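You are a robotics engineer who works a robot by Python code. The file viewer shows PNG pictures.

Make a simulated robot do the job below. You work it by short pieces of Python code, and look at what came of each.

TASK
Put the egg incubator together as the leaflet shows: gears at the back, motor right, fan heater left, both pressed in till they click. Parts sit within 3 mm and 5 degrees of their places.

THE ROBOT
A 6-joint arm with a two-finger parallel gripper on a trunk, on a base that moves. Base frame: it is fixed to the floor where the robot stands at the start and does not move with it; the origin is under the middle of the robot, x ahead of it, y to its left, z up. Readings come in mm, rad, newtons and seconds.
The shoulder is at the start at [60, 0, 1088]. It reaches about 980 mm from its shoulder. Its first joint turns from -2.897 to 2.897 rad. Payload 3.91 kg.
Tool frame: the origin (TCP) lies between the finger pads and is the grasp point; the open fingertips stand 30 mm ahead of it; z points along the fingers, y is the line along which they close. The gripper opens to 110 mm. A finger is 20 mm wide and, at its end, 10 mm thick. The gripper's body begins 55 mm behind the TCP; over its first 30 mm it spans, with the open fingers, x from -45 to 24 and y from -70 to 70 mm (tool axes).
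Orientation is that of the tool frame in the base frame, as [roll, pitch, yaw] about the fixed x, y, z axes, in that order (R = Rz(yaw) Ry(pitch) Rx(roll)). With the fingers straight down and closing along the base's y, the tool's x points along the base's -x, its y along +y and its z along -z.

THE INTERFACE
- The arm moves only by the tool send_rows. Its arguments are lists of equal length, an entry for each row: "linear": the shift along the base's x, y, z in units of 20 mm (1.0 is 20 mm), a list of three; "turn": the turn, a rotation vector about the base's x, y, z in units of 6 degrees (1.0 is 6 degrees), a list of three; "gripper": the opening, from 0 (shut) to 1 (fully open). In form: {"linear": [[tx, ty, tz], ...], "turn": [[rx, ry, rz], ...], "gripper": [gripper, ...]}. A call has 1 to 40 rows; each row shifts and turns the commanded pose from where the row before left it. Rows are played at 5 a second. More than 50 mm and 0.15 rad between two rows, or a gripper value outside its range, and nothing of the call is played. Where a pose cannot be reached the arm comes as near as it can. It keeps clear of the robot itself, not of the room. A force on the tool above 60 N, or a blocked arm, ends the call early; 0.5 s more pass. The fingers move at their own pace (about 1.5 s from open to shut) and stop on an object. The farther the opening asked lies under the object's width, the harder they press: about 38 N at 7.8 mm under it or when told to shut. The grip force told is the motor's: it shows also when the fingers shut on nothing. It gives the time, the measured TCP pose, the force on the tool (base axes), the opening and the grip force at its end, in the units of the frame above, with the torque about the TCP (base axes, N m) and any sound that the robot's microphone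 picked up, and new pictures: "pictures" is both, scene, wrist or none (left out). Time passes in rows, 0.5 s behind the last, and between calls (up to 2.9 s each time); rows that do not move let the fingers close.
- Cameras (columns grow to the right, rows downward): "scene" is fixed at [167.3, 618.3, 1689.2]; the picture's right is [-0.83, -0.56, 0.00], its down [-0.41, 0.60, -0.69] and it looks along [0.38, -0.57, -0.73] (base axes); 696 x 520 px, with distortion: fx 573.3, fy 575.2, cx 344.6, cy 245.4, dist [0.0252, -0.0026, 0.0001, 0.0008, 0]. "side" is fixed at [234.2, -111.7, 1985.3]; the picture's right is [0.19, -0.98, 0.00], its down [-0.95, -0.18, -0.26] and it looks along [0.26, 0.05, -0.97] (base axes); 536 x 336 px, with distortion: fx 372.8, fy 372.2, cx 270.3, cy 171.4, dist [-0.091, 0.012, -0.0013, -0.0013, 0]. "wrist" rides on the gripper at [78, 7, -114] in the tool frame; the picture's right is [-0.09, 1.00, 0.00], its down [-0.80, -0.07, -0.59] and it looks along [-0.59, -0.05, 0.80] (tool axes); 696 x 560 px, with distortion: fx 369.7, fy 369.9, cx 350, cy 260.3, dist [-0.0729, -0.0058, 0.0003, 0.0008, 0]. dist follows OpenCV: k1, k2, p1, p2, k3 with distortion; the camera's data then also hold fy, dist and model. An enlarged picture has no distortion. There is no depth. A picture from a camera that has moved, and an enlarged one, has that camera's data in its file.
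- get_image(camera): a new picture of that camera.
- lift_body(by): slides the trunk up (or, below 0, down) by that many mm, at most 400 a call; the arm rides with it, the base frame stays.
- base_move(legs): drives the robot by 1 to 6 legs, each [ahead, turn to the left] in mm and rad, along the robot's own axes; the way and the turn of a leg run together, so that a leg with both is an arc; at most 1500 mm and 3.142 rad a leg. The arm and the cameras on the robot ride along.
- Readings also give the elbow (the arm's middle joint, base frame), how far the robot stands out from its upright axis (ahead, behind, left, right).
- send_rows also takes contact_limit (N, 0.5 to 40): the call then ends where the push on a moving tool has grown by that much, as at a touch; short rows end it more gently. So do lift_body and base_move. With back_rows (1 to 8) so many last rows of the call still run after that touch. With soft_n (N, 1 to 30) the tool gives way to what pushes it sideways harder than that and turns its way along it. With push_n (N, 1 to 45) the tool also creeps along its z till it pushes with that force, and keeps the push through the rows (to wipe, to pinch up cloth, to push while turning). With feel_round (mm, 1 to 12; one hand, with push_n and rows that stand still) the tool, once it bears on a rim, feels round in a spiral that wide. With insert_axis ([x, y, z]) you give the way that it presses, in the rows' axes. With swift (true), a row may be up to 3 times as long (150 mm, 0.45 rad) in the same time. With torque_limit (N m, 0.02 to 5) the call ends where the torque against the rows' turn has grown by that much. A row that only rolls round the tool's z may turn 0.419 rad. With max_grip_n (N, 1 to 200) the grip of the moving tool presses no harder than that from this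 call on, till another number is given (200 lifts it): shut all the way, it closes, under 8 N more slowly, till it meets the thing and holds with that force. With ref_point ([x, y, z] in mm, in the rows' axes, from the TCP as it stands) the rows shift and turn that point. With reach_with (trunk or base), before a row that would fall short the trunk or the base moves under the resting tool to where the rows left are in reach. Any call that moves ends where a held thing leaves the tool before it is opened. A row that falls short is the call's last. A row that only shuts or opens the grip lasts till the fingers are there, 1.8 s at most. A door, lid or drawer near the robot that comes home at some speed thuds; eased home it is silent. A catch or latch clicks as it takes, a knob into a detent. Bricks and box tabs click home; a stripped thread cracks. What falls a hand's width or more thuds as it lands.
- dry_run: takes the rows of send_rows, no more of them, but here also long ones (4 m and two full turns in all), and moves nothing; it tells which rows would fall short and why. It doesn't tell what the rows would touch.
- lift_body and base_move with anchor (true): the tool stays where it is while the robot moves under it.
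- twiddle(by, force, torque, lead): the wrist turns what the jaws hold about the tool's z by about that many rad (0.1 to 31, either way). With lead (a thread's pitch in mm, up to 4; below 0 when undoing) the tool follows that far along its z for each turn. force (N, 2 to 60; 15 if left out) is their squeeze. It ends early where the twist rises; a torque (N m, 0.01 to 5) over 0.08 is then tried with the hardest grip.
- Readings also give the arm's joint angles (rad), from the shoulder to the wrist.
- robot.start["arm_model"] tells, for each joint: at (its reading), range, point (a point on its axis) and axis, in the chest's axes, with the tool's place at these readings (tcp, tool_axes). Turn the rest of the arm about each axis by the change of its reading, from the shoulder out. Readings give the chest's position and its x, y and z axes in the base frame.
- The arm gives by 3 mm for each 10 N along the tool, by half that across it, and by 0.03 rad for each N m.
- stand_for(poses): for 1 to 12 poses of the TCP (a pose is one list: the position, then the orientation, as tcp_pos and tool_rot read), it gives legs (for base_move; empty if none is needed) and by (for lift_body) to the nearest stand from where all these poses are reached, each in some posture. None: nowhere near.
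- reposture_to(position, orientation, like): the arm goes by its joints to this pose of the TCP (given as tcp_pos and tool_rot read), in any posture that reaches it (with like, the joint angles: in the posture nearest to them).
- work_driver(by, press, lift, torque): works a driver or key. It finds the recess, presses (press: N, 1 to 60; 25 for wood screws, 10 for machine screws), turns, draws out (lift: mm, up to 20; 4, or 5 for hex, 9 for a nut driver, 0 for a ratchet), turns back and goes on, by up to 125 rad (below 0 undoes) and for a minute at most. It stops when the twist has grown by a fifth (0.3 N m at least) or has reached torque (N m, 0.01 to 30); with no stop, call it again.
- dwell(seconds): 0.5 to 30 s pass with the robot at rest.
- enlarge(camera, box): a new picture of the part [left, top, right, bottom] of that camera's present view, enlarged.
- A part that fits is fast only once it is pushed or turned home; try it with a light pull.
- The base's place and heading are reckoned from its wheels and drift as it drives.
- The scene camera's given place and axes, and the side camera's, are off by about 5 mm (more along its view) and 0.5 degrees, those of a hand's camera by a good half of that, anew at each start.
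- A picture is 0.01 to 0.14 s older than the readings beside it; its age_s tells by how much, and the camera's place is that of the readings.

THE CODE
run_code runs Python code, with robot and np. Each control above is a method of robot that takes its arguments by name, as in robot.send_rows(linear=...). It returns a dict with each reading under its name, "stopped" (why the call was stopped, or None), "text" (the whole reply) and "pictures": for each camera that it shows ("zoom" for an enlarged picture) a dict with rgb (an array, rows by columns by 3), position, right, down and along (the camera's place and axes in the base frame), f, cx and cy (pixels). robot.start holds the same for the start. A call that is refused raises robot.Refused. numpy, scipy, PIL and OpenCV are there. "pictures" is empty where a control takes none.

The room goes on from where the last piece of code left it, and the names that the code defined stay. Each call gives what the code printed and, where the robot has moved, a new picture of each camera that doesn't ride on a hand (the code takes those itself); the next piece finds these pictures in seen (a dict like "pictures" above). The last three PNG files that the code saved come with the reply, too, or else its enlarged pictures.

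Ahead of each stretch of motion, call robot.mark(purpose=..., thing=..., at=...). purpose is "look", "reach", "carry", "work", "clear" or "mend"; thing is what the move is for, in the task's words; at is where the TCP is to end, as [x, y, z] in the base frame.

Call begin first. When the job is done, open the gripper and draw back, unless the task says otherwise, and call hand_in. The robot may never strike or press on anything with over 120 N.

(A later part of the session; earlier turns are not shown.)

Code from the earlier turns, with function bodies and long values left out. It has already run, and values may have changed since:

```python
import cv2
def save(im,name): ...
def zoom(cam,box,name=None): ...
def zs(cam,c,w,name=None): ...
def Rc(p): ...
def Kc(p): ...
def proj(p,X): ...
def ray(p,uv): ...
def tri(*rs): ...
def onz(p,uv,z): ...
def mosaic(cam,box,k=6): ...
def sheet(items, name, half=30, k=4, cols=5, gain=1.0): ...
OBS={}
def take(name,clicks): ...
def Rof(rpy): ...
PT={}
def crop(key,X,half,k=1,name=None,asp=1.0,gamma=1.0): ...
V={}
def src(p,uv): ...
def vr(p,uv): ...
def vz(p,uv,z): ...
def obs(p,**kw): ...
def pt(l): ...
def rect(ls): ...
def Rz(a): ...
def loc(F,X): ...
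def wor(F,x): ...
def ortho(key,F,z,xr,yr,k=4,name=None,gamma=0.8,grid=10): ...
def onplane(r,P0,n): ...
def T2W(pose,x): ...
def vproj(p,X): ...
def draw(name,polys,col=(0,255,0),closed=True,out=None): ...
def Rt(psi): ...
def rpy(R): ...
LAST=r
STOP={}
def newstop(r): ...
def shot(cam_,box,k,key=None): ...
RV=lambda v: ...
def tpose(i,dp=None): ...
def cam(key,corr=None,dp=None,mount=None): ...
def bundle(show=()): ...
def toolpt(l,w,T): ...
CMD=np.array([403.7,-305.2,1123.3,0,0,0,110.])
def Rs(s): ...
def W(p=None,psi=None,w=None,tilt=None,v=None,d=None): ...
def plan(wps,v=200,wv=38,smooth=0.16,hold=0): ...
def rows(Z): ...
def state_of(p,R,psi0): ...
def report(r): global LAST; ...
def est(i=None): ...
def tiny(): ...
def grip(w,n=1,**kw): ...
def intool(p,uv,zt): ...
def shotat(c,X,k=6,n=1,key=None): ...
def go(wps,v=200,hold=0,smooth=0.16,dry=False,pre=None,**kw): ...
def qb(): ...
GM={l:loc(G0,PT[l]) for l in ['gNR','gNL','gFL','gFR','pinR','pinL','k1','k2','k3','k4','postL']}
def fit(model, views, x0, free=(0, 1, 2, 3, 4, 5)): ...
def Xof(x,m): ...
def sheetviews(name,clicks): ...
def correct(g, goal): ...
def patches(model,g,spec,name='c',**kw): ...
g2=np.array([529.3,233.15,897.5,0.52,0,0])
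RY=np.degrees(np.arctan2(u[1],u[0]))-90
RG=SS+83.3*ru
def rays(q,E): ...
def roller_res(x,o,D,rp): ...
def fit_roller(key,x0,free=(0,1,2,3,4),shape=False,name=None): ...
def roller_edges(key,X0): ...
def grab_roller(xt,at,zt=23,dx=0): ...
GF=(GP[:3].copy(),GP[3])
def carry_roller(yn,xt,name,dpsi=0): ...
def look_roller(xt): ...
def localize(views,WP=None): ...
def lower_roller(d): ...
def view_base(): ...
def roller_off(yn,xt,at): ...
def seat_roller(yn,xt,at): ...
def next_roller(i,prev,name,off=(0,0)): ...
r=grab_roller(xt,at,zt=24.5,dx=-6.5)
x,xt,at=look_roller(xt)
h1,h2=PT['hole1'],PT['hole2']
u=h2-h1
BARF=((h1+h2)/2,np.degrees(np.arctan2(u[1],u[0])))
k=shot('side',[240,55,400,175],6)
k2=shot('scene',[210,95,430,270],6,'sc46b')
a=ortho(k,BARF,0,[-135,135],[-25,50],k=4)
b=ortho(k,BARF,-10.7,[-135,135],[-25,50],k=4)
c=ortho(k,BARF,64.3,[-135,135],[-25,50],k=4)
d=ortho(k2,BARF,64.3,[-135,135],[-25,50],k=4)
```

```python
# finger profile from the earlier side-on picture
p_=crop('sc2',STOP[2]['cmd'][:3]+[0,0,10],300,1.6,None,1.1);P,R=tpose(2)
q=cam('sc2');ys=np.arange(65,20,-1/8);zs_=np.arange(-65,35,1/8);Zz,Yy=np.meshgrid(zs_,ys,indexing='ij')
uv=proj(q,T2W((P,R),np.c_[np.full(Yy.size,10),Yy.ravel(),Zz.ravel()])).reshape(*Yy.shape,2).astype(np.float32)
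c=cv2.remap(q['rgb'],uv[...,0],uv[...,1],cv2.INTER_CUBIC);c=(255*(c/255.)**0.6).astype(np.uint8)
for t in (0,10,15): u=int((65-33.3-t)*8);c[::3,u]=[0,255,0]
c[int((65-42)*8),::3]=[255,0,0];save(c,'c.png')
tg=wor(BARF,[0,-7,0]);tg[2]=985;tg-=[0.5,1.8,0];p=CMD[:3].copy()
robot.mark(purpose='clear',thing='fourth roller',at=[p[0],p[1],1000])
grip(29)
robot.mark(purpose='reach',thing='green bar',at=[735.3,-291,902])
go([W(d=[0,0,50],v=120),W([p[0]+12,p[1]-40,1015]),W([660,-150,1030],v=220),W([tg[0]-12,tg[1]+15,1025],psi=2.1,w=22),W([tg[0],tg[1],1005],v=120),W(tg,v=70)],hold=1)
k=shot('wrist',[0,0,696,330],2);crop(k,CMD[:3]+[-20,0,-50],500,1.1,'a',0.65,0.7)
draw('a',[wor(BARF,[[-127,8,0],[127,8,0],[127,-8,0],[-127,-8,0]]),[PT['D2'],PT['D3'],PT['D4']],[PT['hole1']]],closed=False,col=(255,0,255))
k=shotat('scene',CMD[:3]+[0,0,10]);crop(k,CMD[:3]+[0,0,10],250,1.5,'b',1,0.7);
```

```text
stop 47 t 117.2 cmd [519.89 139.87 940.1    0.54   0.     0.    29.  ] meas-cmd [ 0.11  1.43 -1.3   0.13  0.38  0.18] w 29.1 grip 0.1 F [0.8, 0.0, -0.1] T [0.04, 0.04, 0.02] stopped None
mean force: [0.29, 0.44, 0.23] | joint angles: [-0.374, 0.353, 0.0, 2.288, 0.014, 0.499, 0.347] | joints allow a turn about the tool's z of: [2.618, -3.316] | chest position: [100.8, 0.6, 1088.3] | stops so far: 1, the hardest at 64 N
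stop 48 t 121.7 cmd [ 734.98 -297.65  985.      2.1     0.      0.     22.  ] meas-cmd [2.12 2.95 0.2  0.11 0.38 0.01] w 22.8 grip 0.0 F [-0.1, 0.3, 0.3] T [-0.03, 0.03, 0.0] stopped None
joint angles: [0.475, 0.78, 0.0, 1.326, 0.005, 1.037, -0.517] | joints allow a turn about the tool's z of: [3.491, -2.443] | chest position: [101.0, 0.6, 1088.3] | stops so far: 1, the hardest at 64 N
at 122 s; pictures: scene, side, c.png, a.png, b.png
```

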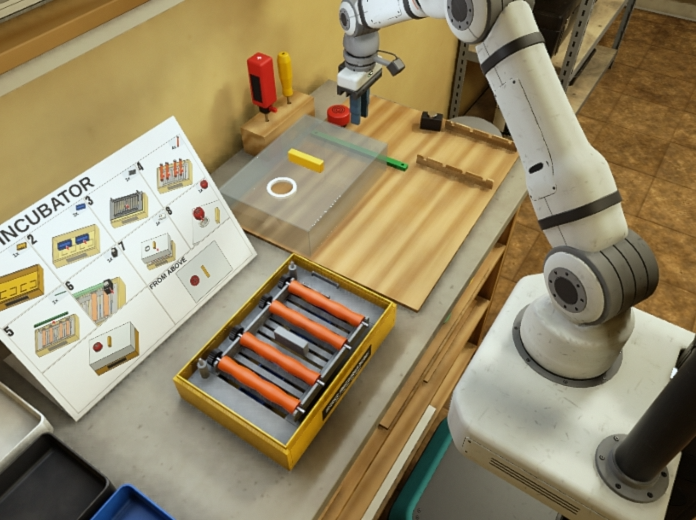

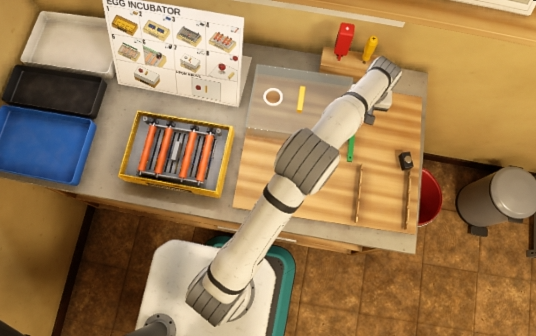

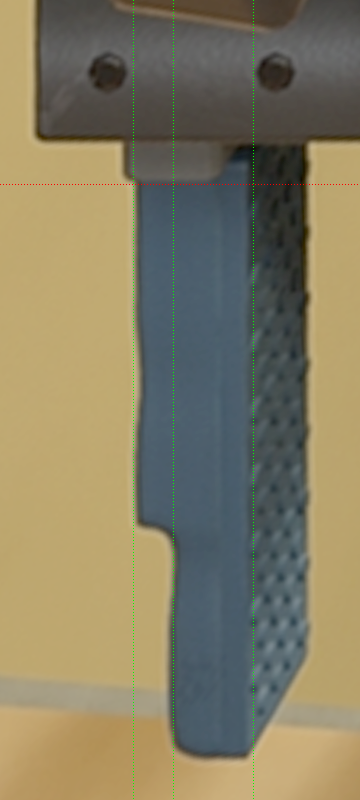

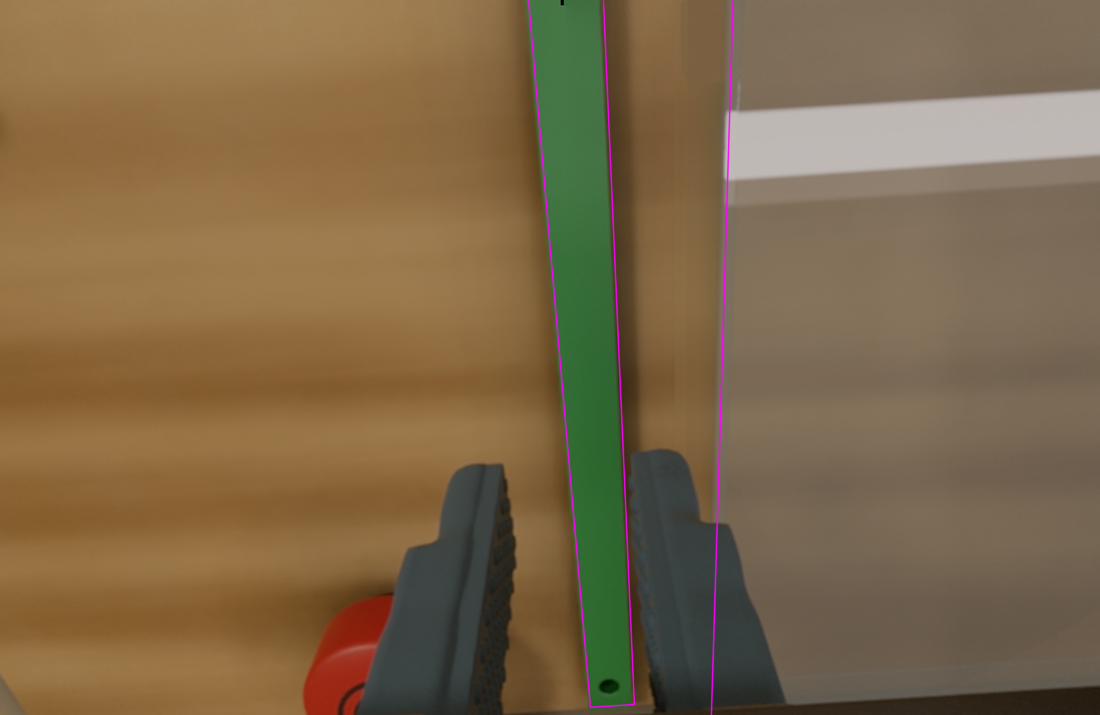

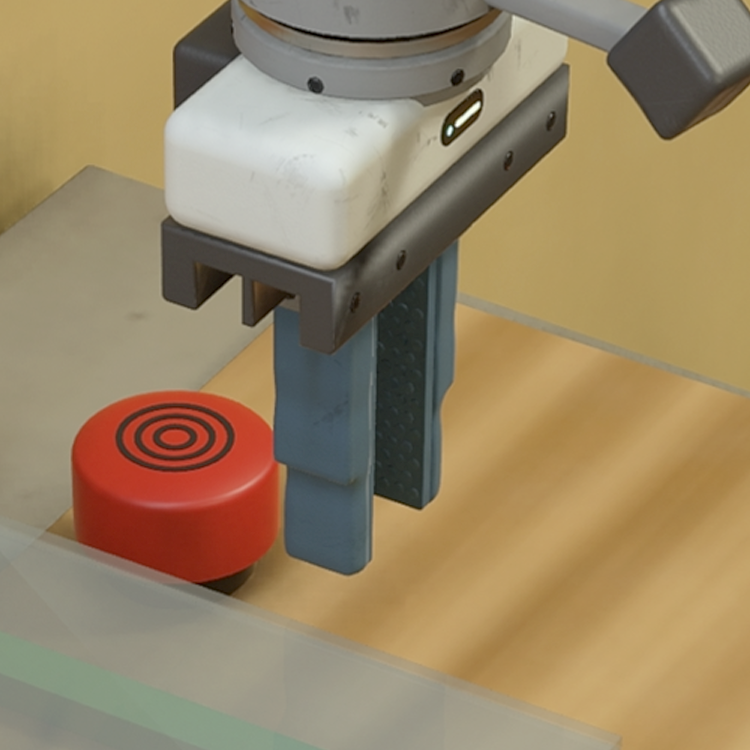

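```python
e=localize([('a',dict(hole2=(609,686))),('b',dict(TS4=(355,301),TS3=(401,260),TS2=(509,160),TS1=(551,121),TFmp=(423,510)))])
print(loc(BARF,e[:3]))
goal=wor(BARF,[0,-4.0,33]);d=goal-e[:3];print(d)
r=go([W(d=[d[0],0,-45]),W(d=[0,d[1],d[2]+45])],v=40,smooth=0.1,contact_limit=4)
k=shot('wrist',[200,0,560,330],3);crop(k,CMD[:3]+[-10,0,-20],400,1.3,'a',0.8,0.7)
k=shotat('scene',CMD[:3]+[0,0,20]);crop(k,CMD[:3]+[0,0,20],250,1.5,'b',1,0.7);
```

```text
dp [-1.32  0.31 -0.82 -0.02  0.01  0.05] res [ 0.3  0.6  0.6  0.2  0.2 -0.8 -0.3 -0.1  0.2 -0.4 -1.6  0.4] est-cmd [ 0.8   3.27 -0.62  0.16  0.36  0.02]
[  0.35  -5.54 105.01]
[ -0.41   1.53 -72.01]
stop 49 t 125.1 cmd [ 734.58 -296.12  912.99    2.1     0.      0.     22.  ] meas-cmd [-0.78  2.62  0.01  0.11  0.38  0.01] w 22.8 grip 0.1 F [0.5, 0.4, -0.2] T [0.01, 0.0, 0.02] stopped None
joint angles: [0.475, 0.867, 0.0, 1.372, 0.005, 0.904, -0.518] | joints allow a turn about the tool's z of: [3.491, -2.443] | chest position: [101.0, 0.6, 1088.3] | stops so far: 1, the hardest at 64 N
at 125 s; pictures: scene, side, a.png, b.png
```

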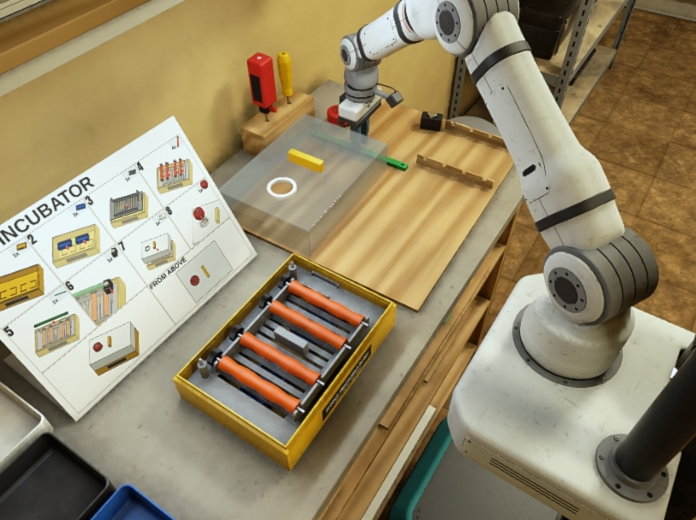

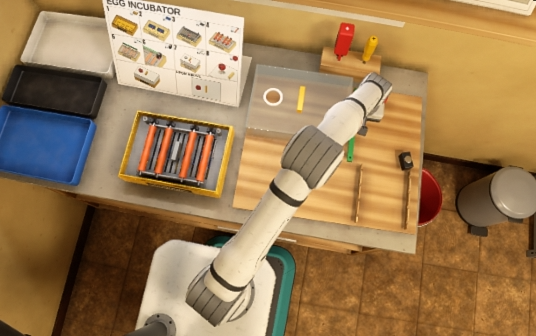

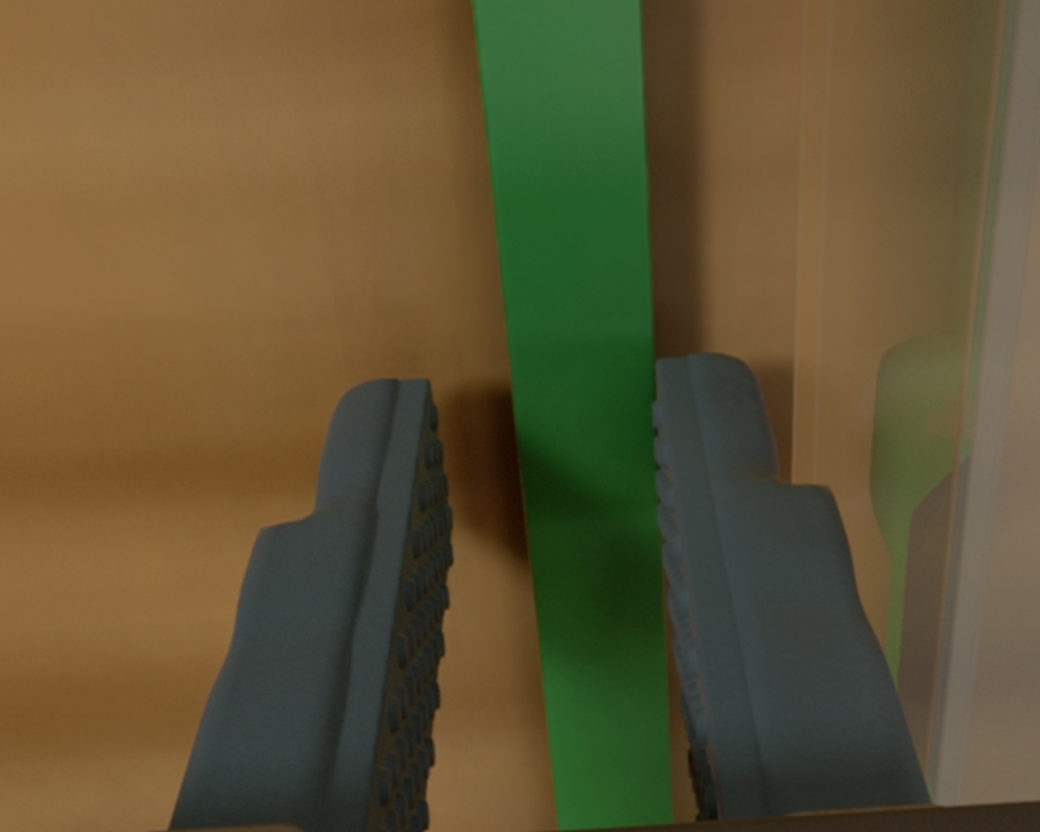

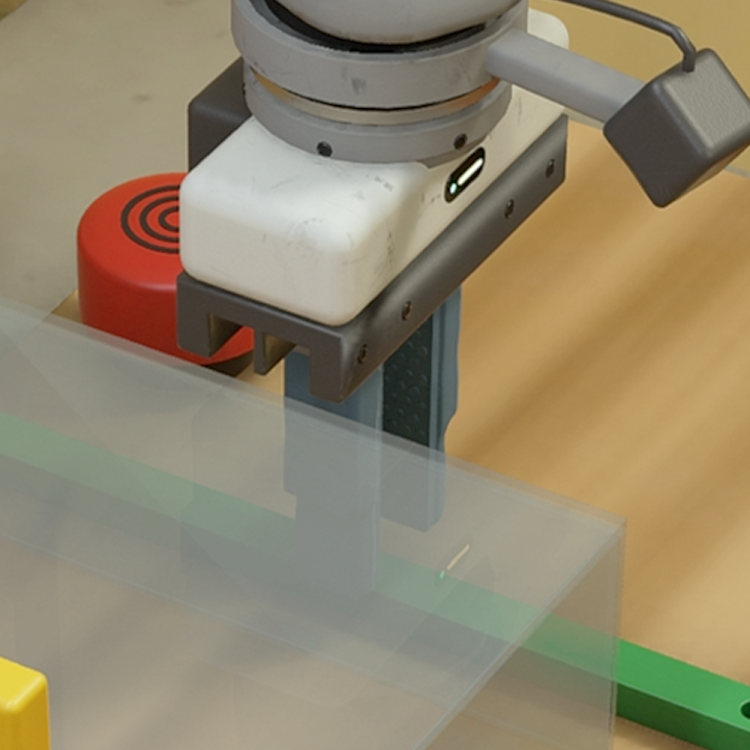

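```python
e=localize([('b',dict(TS4=(362,353),TS3=(406,311),TS2=(509,208),TS1=(551,168)))]);print(loc(BARF,e[:3]))
zt=e[2]-879.37
E=np.array([intool('a',uv,zt) for uv in [(472,0),(555,825),(640,0),(671,820)]]);print(E)
print('lid top edge',intool('a',(928,790),e[2]-943.3),'lid foot',intool('a',(796,300),e[2]-868.7))
yl=E[2:,1].mean();dy=yl+1.15-11.4;print(dy);assert 0<dy<2.5
P,R=tpose(49)
r=go([W(d=R[:,1]*dy+[0,0,-1],v=5),W(d=[0,0,-(zt-22)+1],v=14)],smooth=0.08,contact_limit=4)
if not r['stopped']: grip(9,2)
k=shot('wrist',[200,0,560,330],3);crop(k,CMD[:3]+[-10,0,-20],400,1,'a',0.8,0.7);
```

```text
dp [ 0.05  0.11 -0.3  -0.02 -0.04 -0.01] res [ 0.2  0.   0.  -0.9  0.3  0.5 -0.7  0.3] est-cmd [-0.73  2.74 -0.3   0.1   0.36 -0.02]
[-1.55 -4.48 33.32]
[[ 46.33  -3.62  33.33]
 [-60.58  -4.37  33.33]
 [ 44.98  12.2   33.33]
 [-60.98  11.68  33.33]]
lid top edge [  0.99  28.87 -30.6 ] lid foot [ 9.05 29.02 44.  ]
1.6913667648901303
stop 50 t 127.0 cmd [ 734.51 -294.43  901.68    2.1     0.      0.     22.  ] meas-cmd [0.29 2.23 0.22 0.11 0.38 0.01] w 22.8 grip 0.0 F [-1.0, 0.0, -0.3] T [0.03, 0.02, 0.02] stopped None
joint angles: [0.471, 0.887, 0.0, 1.372, 0.007, 0.885, -0.517] | joints allow a turn about the tool's z of: [3.491, -2.443] | chest position: [100.9, 0.6, 1088.3] | stops so far: 1, the hardest at 64 N
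stop 51 t 128.2 cmd [ 734.51 -294.43  901.68    2.1     0.      0.      9.  ] meas-cmd [0.49 2.23 0.12 0.11 0.38 0.01] w 15.0 grip 25.3 F [-0.6, -0.4, 1.0] T [-0.03, 0.03, 0.0] stopped None
mean force: [-0.23, 0.17, 0.07] | joint angles: [0.471, 0.887, 0.0, 1.37, 0.005, 0.885, -0.515] | joints allow a turn about the tool's z of: [3.491, -2.443] | chest position: [100.8, 0.6, 1088.3] | stops so far: 1, the hardest at 64 N
at 128 s; pictures: scene, side, a.png
```

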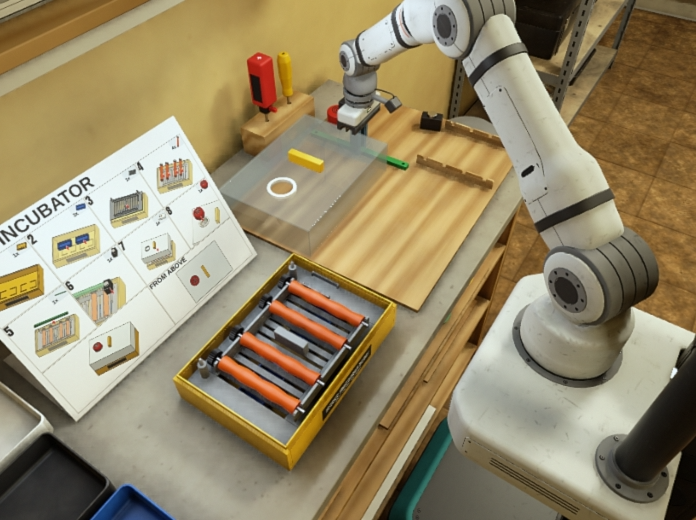

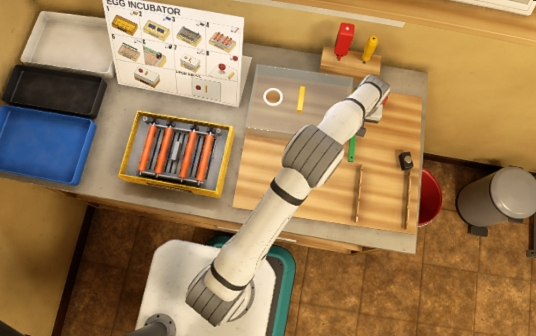

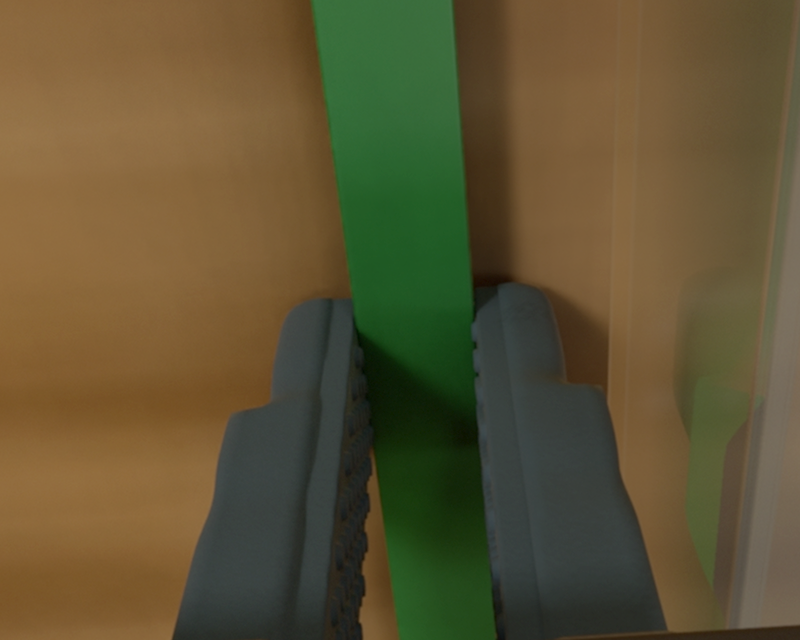

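```python
CMD[1]+=1.8
goal=wor(GF,[82,0,0]);tg=np.array([goal[0]+0.3,goal[1]+1.0,984]);p=CMD[:3].copy()
robot.mark(purpose='carry',thing='green bar',at=[tg[0],tg[1],962])
go([W(d=[0,-7,70],v=100),W([p[0]-8,p[1]+5,1020],v=150),W([tg[0]+6,tg[1]-30,1025],psi=-89.3,v=210),W([tg[0],tg[1],1005],psi=-89.5,v=120),W(tg,v=50)],hold=1)
BM=dict(hl=np.array([0,116,0.]),hr=np.array([0,-116,0.]),lf=np.array([-8,127,0.]),lb=np.array([8,127,0.]),rf=np.array([-8,-127,0.]),rb=np.array([8,-127,0.]))
def look_bar():
    i=len(STOP)-1;P,R=tpose(i);b=np.r_[P+R@[-1,0,22],est()[3]+90,0,0]
    ims=[]
    for j,(c,l) in enumerate([('scene','hl'),('scene','hr'),('side','hl'),('side','hr')]):
        X=Xof(b,BM[l])-[0,0,10];k=shotat(c,X,key='%s%d_%s'%(c[:2],i,l));V['p%d'%j]=p_=crop(k,X,75 if c=='scene' else 50,4 if c=='scene' else 6,None,1,0.75)
        p_['A']=p_['A']+[[0,0,600*(j%2)],[0,0,600*(j//2)]];ims.append(p_['rgb'])
    save(np.vstack([np.hstack(ims[:2]),np.hstack(ims[2:])]),'a.png')
    k=shot('wrist',[100,0,600,330],2);crop(k,P+R@[35,0,25],450,1,'b',0.8,0.7)
    return b
b=look_bar()
```

```text
stop 52 t 133.5 cmd [611.16 234.77 984.   -89.5    0.     0.     9.  ] meas-cmd [ 0.24 -0.07  0.9   0.49  0.12 -0.43] w 14.9 grip 25.6 F [-0.6, 0.5, -0.1] T [-0.01, 0.03, 0.0] stopped None
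joint angles: [-0.485, 0.478, 0.0, 1.88, -0.003, 0.777, 2.04] | joints allow a turn about the tool's z of: [0.873, -5.061] | chest position: [100.9, 0.7, 1088.3] | stops so far: 1, the hardest at 64 N
at 134 s; pictures: scene, side, a.png, b.png
```

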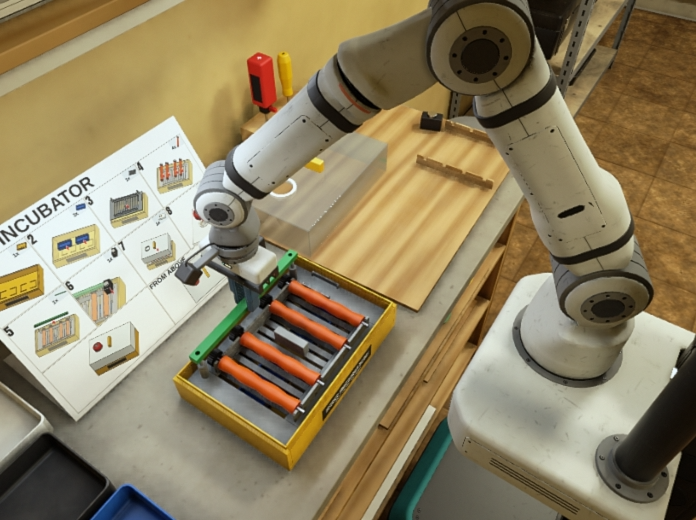

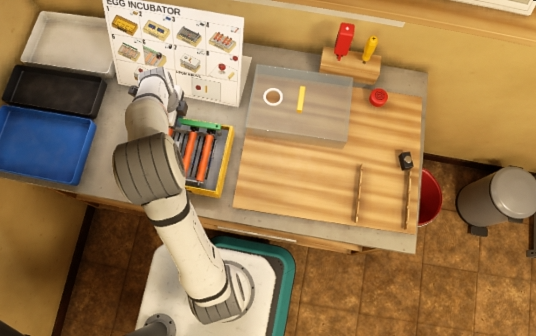

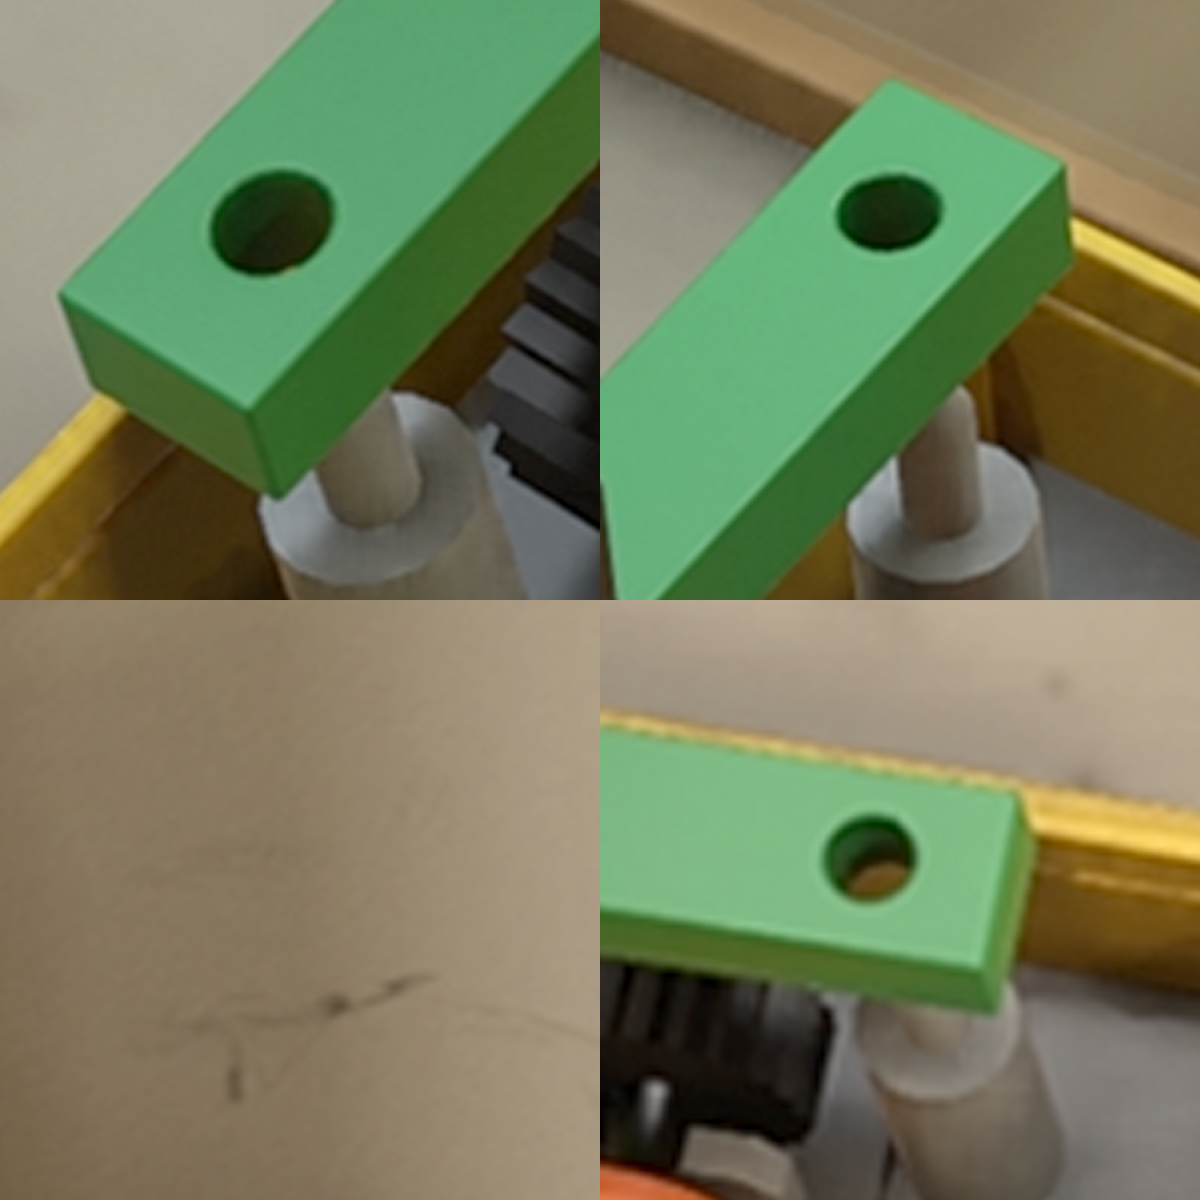

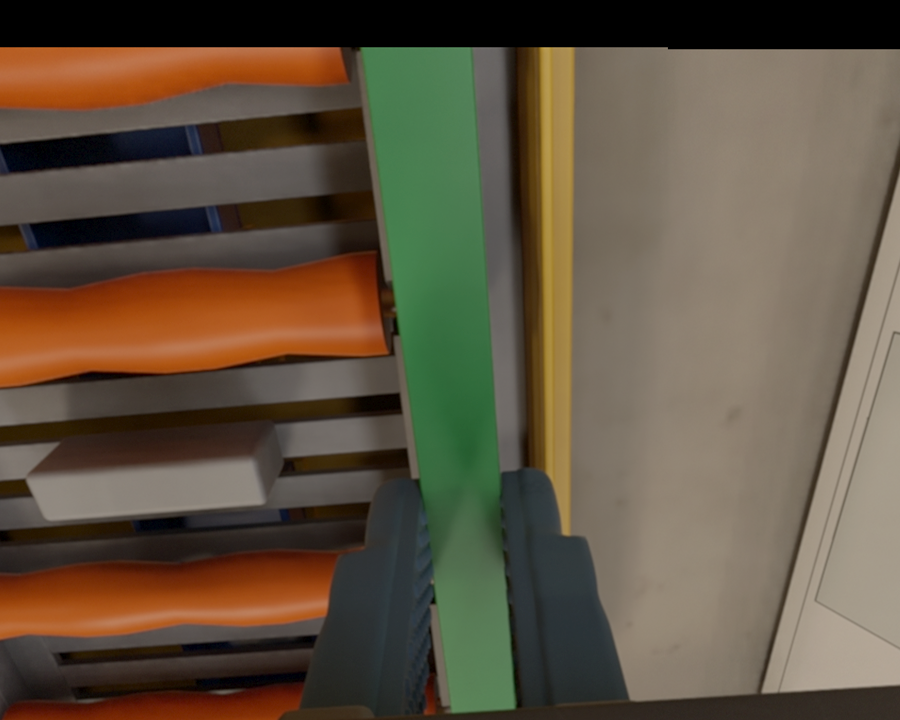

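```python
b=fit(BM,[('p0',dict(hl=(272,222))),('p1',dict(hr=(889,212))),('p3',dict(hr=(869,857)))],b,free=(0,1,2,3,4))
for l in ['hl','hr']: print(l,loc(GF,Xof(b,BM[l])))
zp=GF[0][2]+31.25
print('posts',loc(GF,vz('p0',(369,488),zp)),loc(GF,vz('p1',(943,510),zp)),loc(GF,vz('p3',(936,1026),zp)),loc(GF,tri(vr('p1',(943,510)),vr('p3',(936,1026)))[0]))
for l in ['pinR','pinL']:
    rs=[]
    for c,uv,o in {'pinR':[('sc',(101,92),(100,100)),('si',(96,300),(100,300))],'pinL':[('sc',(305,93),(300,100)),('si',(297,299),(300,300))]}[l]:
        k='%s24_%s'%(c,l);rs.append(ray(cam(k),proj(cam(k),Xof(g2,GM[l]))[0]+(np.array(uv)-o)/4))
    print(l,loc(GF,tri(*rs)[0]))
tiny()
```

```text
fit [610.49 234.66 963.92   1.16   0.15   0.  ] res [-0.  0.  0.  0. -0. -0.]
hl [ 80.36 116.88  65.28]
hr [  82.9  -115.1    64.69]
posts [ 82.09 115.62  31.25] [  82.23 -116.55   31.25] [  81.5  -116.41   31.25] [  81.72 -116.37   31.52]
pinR [ 81.97 116.01  45.29]
pinL [  81.97 -115.9    45.3 ]
at 134 s; pictures: n.png
```

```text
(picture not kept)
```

```python
r=go([W(d=[0.37,-1.0,-7.5],psi=CMD[3]-0.65)],v=15,smooth=0.1,contact_limit=3)
def bar_patches(b):
    patches(BM,b,[('scene',['hl','hr']),('side',['hr'])],cols=3,half=40)
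b=np.r_[wor(GF,[82,-0.1,57.5]),GF[1],0,0];bar_patches(b)
```

```text
stop 53 t 134.9 cmd [611.53 233.77 976.5  -90.15   0.     0.     9.  ] meas-cmd [ 0.27  0.33  0.1   0.05  0.06 -0.38] w 14.9 grip 25.7 F [0.1, 0.5, -1.8] T [-0.01, 0.02, 0.02] stopped None
joint angles: [-0.482, 0.49, 0.0, 1.887, -0.003, 0.756, 2.056] | joints allow a turn about the tool's z of: [0.873, -5.061] | chest position: [100.9, 0.7, 1088.3] | stops so far: 1, the hardest at 64 N
at 135 s; pictures: scene, side, c.png
```

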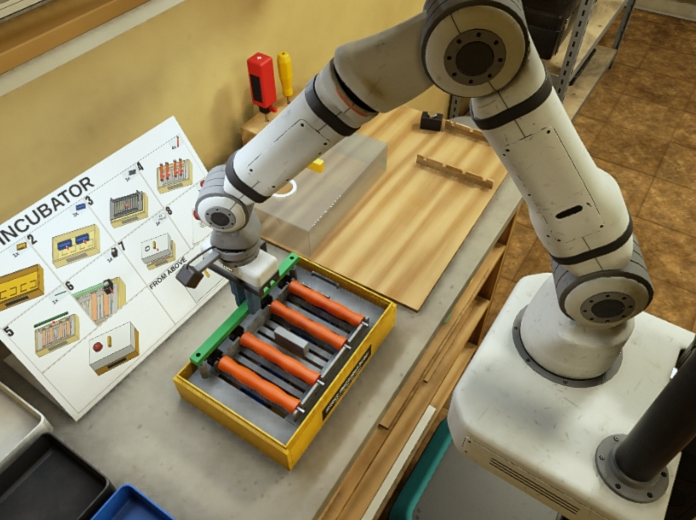

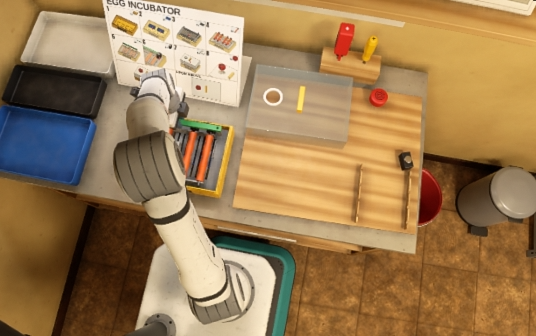

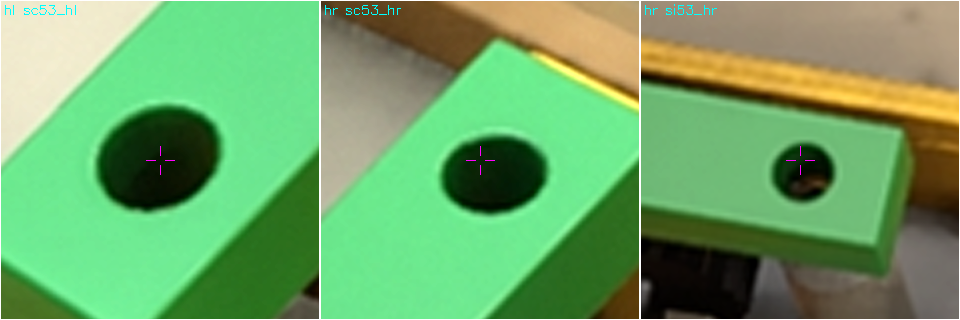

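```python
b=fit(BM,sheetviews('c',[(158,158),(494,174),(802,172)]),b,free=(0,1,2,3,4))
for l in ['hl','hr']: print(l,loc(GF,Xof(b,BM[l])))
d=wor(GF,[82,-0.1,41.3])-b[:3];print(d)
r=go([W(d=[d[0],d[1],-1],v=5),W(d=[0,0,d[2]+4],v=10),W(d=[0,0,-4.5],v=6)],smooth=0.08,contact_limit=4)
b=np.r_[wor(GF,[82,-0.1,41.3]),GF[1],0,0];bar_patches(b)
```

```text
fit [610.69 233.38 955.49   0.15   0.13   0.  ] res [ 0.  -0.   0.1  0.  -0.  -0.2]
hl [ 82.62 115.61  56.82]
hr [  81.04 -116.38   56.28]
[  0.17   0.29 -15.25]
stop 54 t 137.8 cmd [611.7  234.06 963.8  -90.15   0.     0.     9.  ] meas-cmd [ 0.6   0.24 -0.    0.05 -0.06 -0.38] w 14.9 grip 25.7 F [-1.3, 0.7, 0.6] T [0.13, 0.04, 0.1] stopped stopped in row 12: the force on the tool changed by as much as was asked; the commanded pose now lies on the row's line, as far along as the tool got
joint angles: [-0.482, 0.515, 0.0, 1.892, -0.003, 0.728, 2.054] | joints allow a turn about the tool's z of: [0.873, -5.061] | chest position: [100.8, 0.6, 1088.3] | stops so far: 1, the hardest at 64 N | stopped in row 12: the force on the tool changed by as much as was asked; the commanded pose now lies on the row's line, as far along as the tool got
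at 138 s; pictures: scene, side, c.png
```

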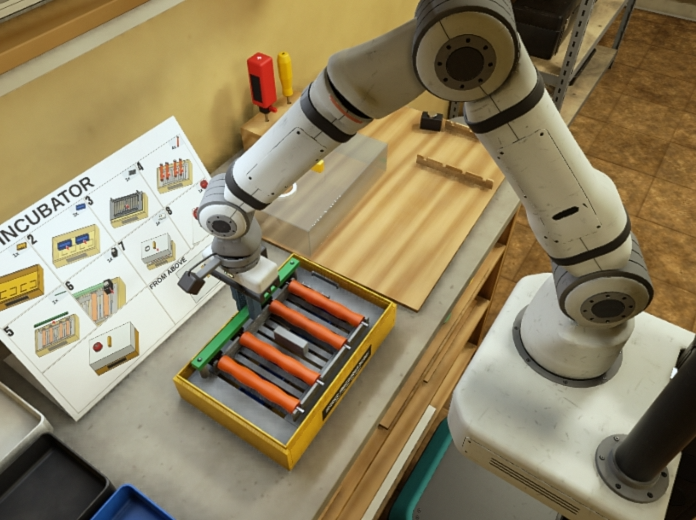

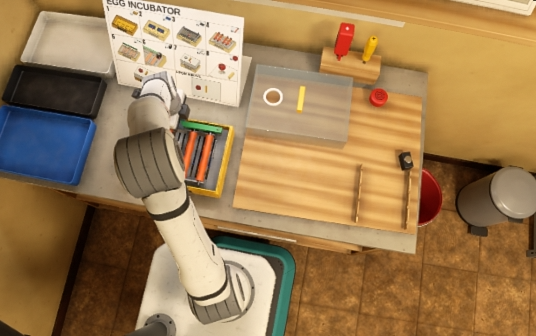

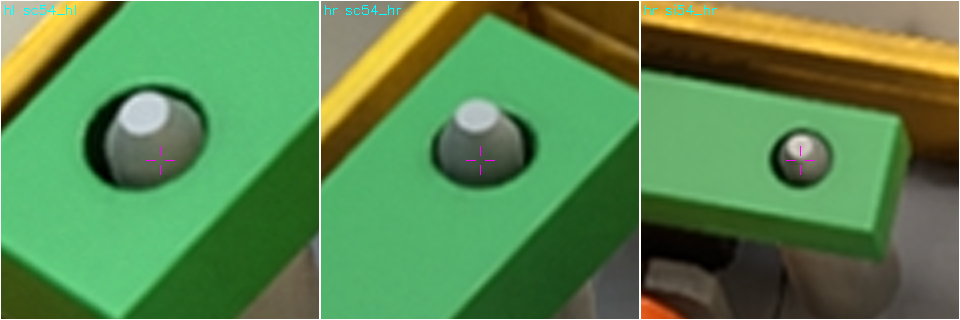

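```python
cM=rect(['m1','m2','m3','m4']);MF=(np.r_[PT['mcap'][:2],868.7],18.75)
k=shotat('scene',MF[0]+[-15,0,15],key='sc54m');crop(k,MF[0]+[-15,0,15],130,3.6,'a',0.8,0.6)
k=shotat('side',MF[0]+[-15,0,15],key='si54m');crop(k,MF[0]+[-15,0,15],100,4,'b',1,0.6)
def boxp(F,hx,hy,z0,z1):
    c=[(hx,hy),(hx,-hy),(-hx,-hy),(-hx,hy)]
    return [wor(F,[[x,y,z] for x,y in c]) for z in (z0,z1)]+[wor(F,[[x,y,z0],[x,y,z1]]) for x,y in c]
for n in 'ab': draw(n,boxp(MF,24.5,13.5,0,34))
```

```text
['m1', 'm2', 'm3', 'm4'] c [ 638.64 -466.21  901.85] len 26.37 48.71 ang -71.35 -160.97 z [901.51 902.42 901.76 901.72]
at 138 s; pictures: a.png, b.png
```

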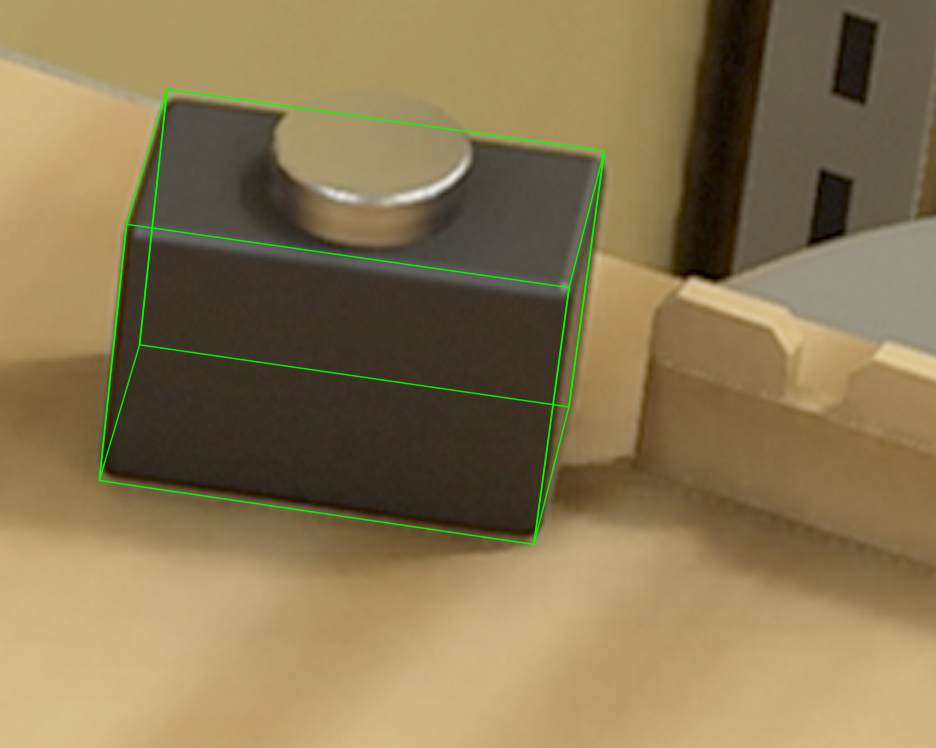

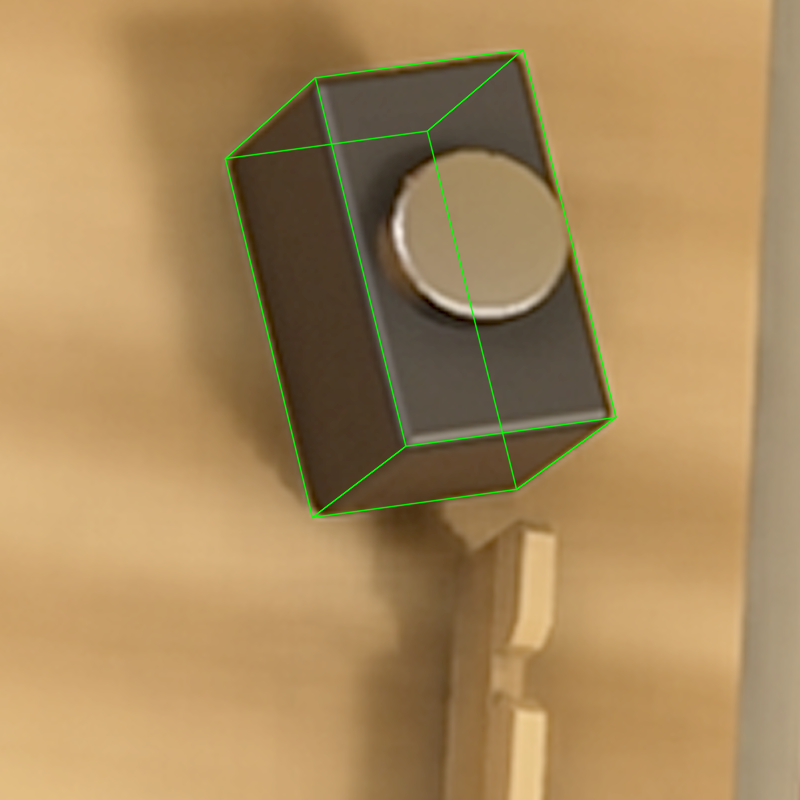

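```python
for a,b_ in [((680,293),(531,529)),((657,312),(519,524)),((638,470),(470,552)),((692,278),(556,532))]:
    X,e=tri(vr('a',a),vr('b',b_));print(loc(MF,X),e)
print(loc(MF,vz('a',(638,470),868.7)))
crop('w2',MF[0]+[0,0,20],250,1.6,'c',0.9,0.6);draw('c',boxp(MF,24.5,13.5,0,33.3))
```

```text
[-35.32  -3.94  23.57] [0.28, 0.28]
[-33.46  -3.98  20.55] [0.08, 0.08]
[-32.67  -6.02  -1.53] [1.06, 1.06]
[-36.21  -6.9   23.74] [0.31, 0.31]
[-33.83  -3.3    0.  ]
at 138 s; pictures: c.png
```

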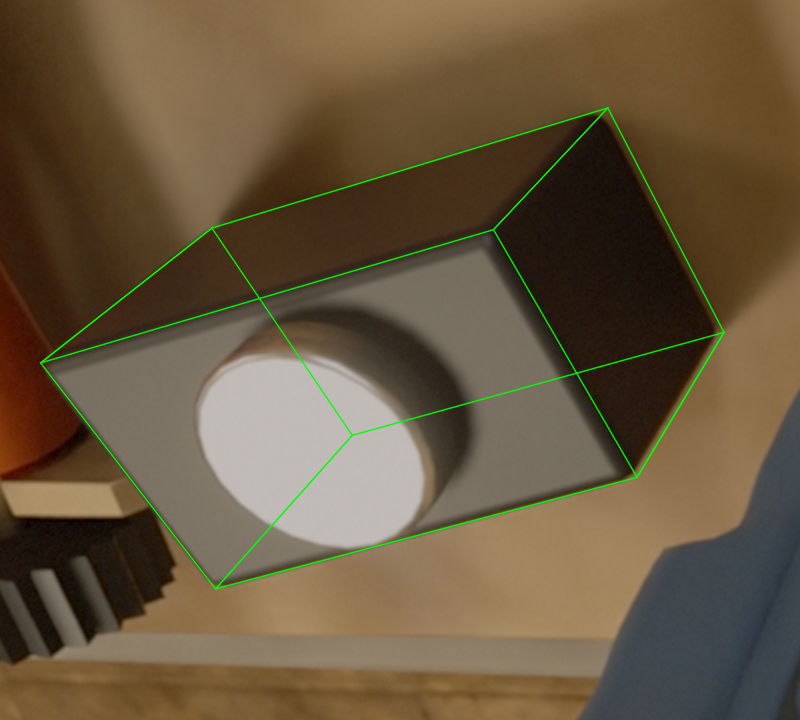

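```python
tg=wor(MF,[1.0,0,80])-[0.3,0.5,0];p=CMD[:3].copy()
robot.mark(purpose='clear',thing='green bar',at=[p[0],p[1],1005])
grip(26)
robot.mark(purpose='reach',thing='motor',at=[tg[0],tg[1],923])
go([W(d=[0,0,35],v=100),W([p[0],p[1]-40,1012]),W([tg[0]-6,tg[1]+35,1003],psi=-71.2,w=60,v=230),W([tg[0],tg[1],978]),W(tg,v=80)])
k=shot('wrist',[150,40,550,330],3);crop(k,MF[0]+[0,0,25],350,1.2,'a',0.8,0.6);draw('a',boxp(MF,24.5,13.5,0,33.3))
k=shotat('scene',CMD[:3]+[0,0,0]);crop(k,CMD[:3]+[0,0,0],250,1.5,'b',1,0.7);bar_patches(b)
```

```text
stop 55 t 138.4 cmd [611.7  234.06 963.8  -90.15   0.     0.    26.  ] meas-cmd [ 0.8   0.34 -0.3   0.05 -0.06 -0.38] w 25.9 grip 0.1 F [-0.1, 0.3, -0.3] T [-0.01, 0.03, -0.01] stopped None
mean force: [-0.49, -0.2, 0.64] | joint angles: [-0.482, 0.517, 0.0, 1.892, -0.003, 0.728, 2.054] | joints allow a turn about the tool's z of: [0.873, -5.061] | chest position: [100.8, 0.7, 1088.3] | stops so far: 1, the hardest at 64 N
stop 56 t 143.3 cmd [ 639.41 -466.18  948.7   -71.2     0.      0.     60.  ] meas-cmd [-0.01 -0.32 -2.8  -0.05  0.32 -0.23] w 59.5 grip 0.1 F [0.8, -0.8, 0.9] T [-0.01, 0.01, -0.02] stopped None
joint angles: [0.773, 0.883, 0.0, 1.239, 0.01, 1.018, 0.464] | joints allow a turn about the tool's z of: [2.443, -3.491] | chest position: [101.0, 0.5, 1088.3] | stops so far: 1, the hardest at 64 N
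at 143 s; pictures: scene, side, a.png, b.png, c.png
```

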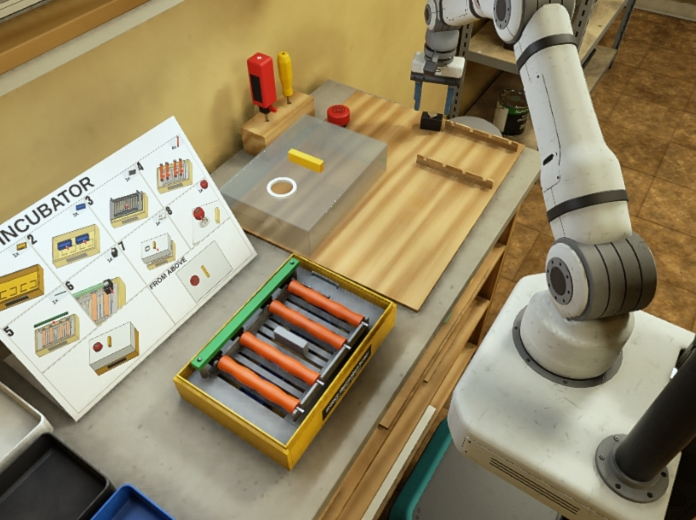

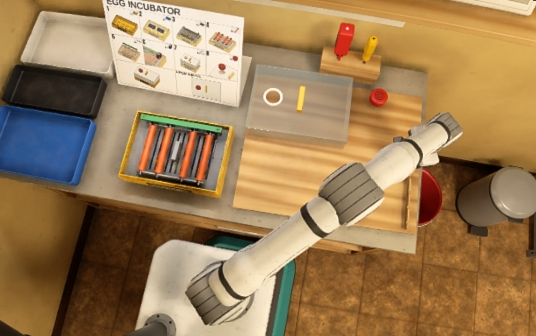

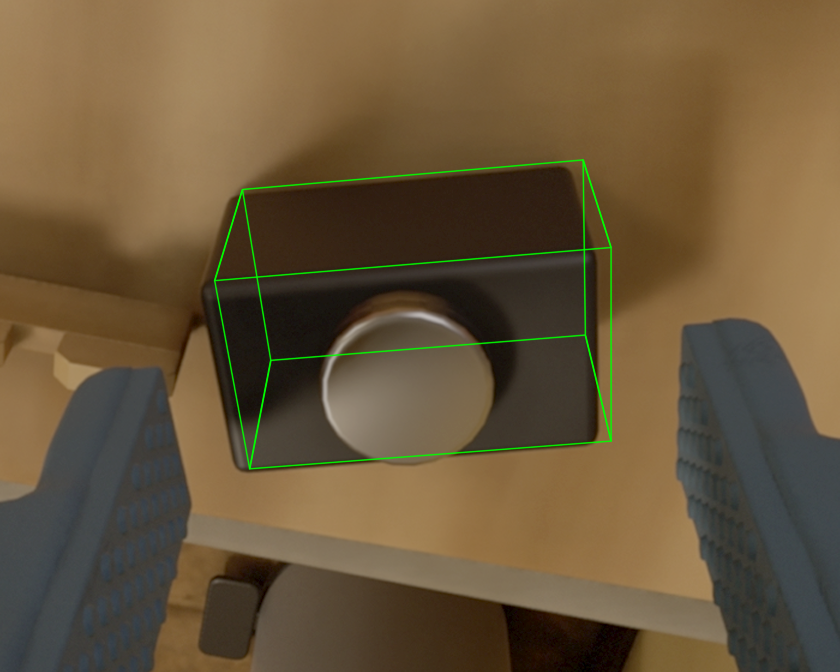

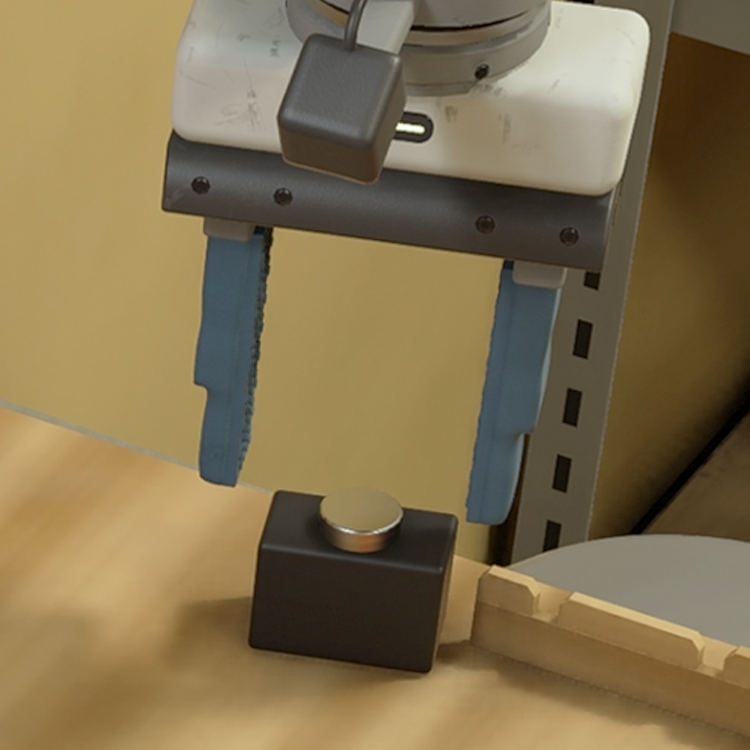

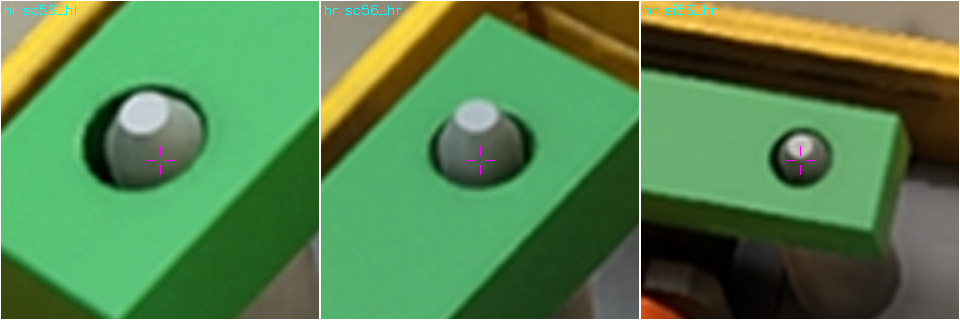

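```python
MM=dict(c1=np.array([24.5,13.5,33.3]),c2=np.array([24.5,-13.5,33.3]),c3=np.array([-24.5,-13.5,33.3]),c4=np.array([-24.5,13.5,33.3]),cap=np.array([0,0,39.45]),b1=np.array([24.5,13.5,0]),b4=np.array([-24.5,13.5,0]))
e=localize([('a',dict(cap=(408,387),c1=(598,251),c2=(598,445),c3=(236,473),c4=(201,285))),('b',dict(TS4=(200,185),TS3=(283,197),TS2=(485,225),TS1=(569,236)))],{l:wor(MF,m) for l,m in MM.items()})
print(loc(MF,e[:3]));d=wor(MF,[1.0,0,54.8])-e[:3];print(d)
r=go([W(d=[d[0],d[1],-8],w=56),W(d=[0,0,d[2]+8])],v=40,smooth=0.08,contact_limit=4)
if not r['stopped']: grip(38,3)
k=shot('wrist',[150,40,550,330],3);crop(k,MF[0]+[0,0,25],350,1.2,'a',0.8,0.6);
```

```text
dp [ 1.33  0.69 -0.48 -0.02 -0.13  0.02] res [ 0.1  1.1  0.1 -0.   0.6 -0.3  0.7 -0.4  0.2 -0.4  0.5  0.5 -0.4 -0.2 -0.3 -0.3 -0.6  0.1] est-cmd [ 1.32  0.37 -3.28 -0.03  0.3  -0.36]
[ 1.93 -0.45 76.72]
[ -1.02   0.13 -21.92]
stop 57 t 144.9 cmd [ 638.39 -466.05  926.78  -71.2     0.      0.     56.  ] meas-cmd [ 1.51  0.75 -1.88 -0.05  0.32 -0.23] w 56.4 grip 0.0 F [0.4, 0.2, -0.4] T [0.02, -0.02, 0.01] stopped None
joint angles: [0.773, 0.906, 0.0, 1.255, 0.01, 0.979, 0.463] | joints allow a turn about the tool's z of: [2.443, -3.491] | chest position: [101.0, 0.4, 1088.3] | stops so far: 1, the hardest at 64 N
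stop 58 t 145.8 cmd [ 638.39 -466.05  926.78  -71.2     0.      0.     38.  ] meas-cmd [ 1.31 -0.15 -0.58 -0.05  0.32 -0.23] w 49.4 grip 37.8 F [1.1, 0.4, 0.9] T [0.0, 0.0, 0.0] stopped None
mean force: [-0.11, -0.15, 0.21] | joint angles: [0.773, 0.906, 0.0, 1.253, 0.01, 0.983, 0.463] | joints allow a turn about the tool's z of: [2.443, -3.491] | chest position: [100.9, 0.6, 1088.3] | stops so far: 1, the hardest at 64 N
at 146 s; pictures: scene, side, a.png
```

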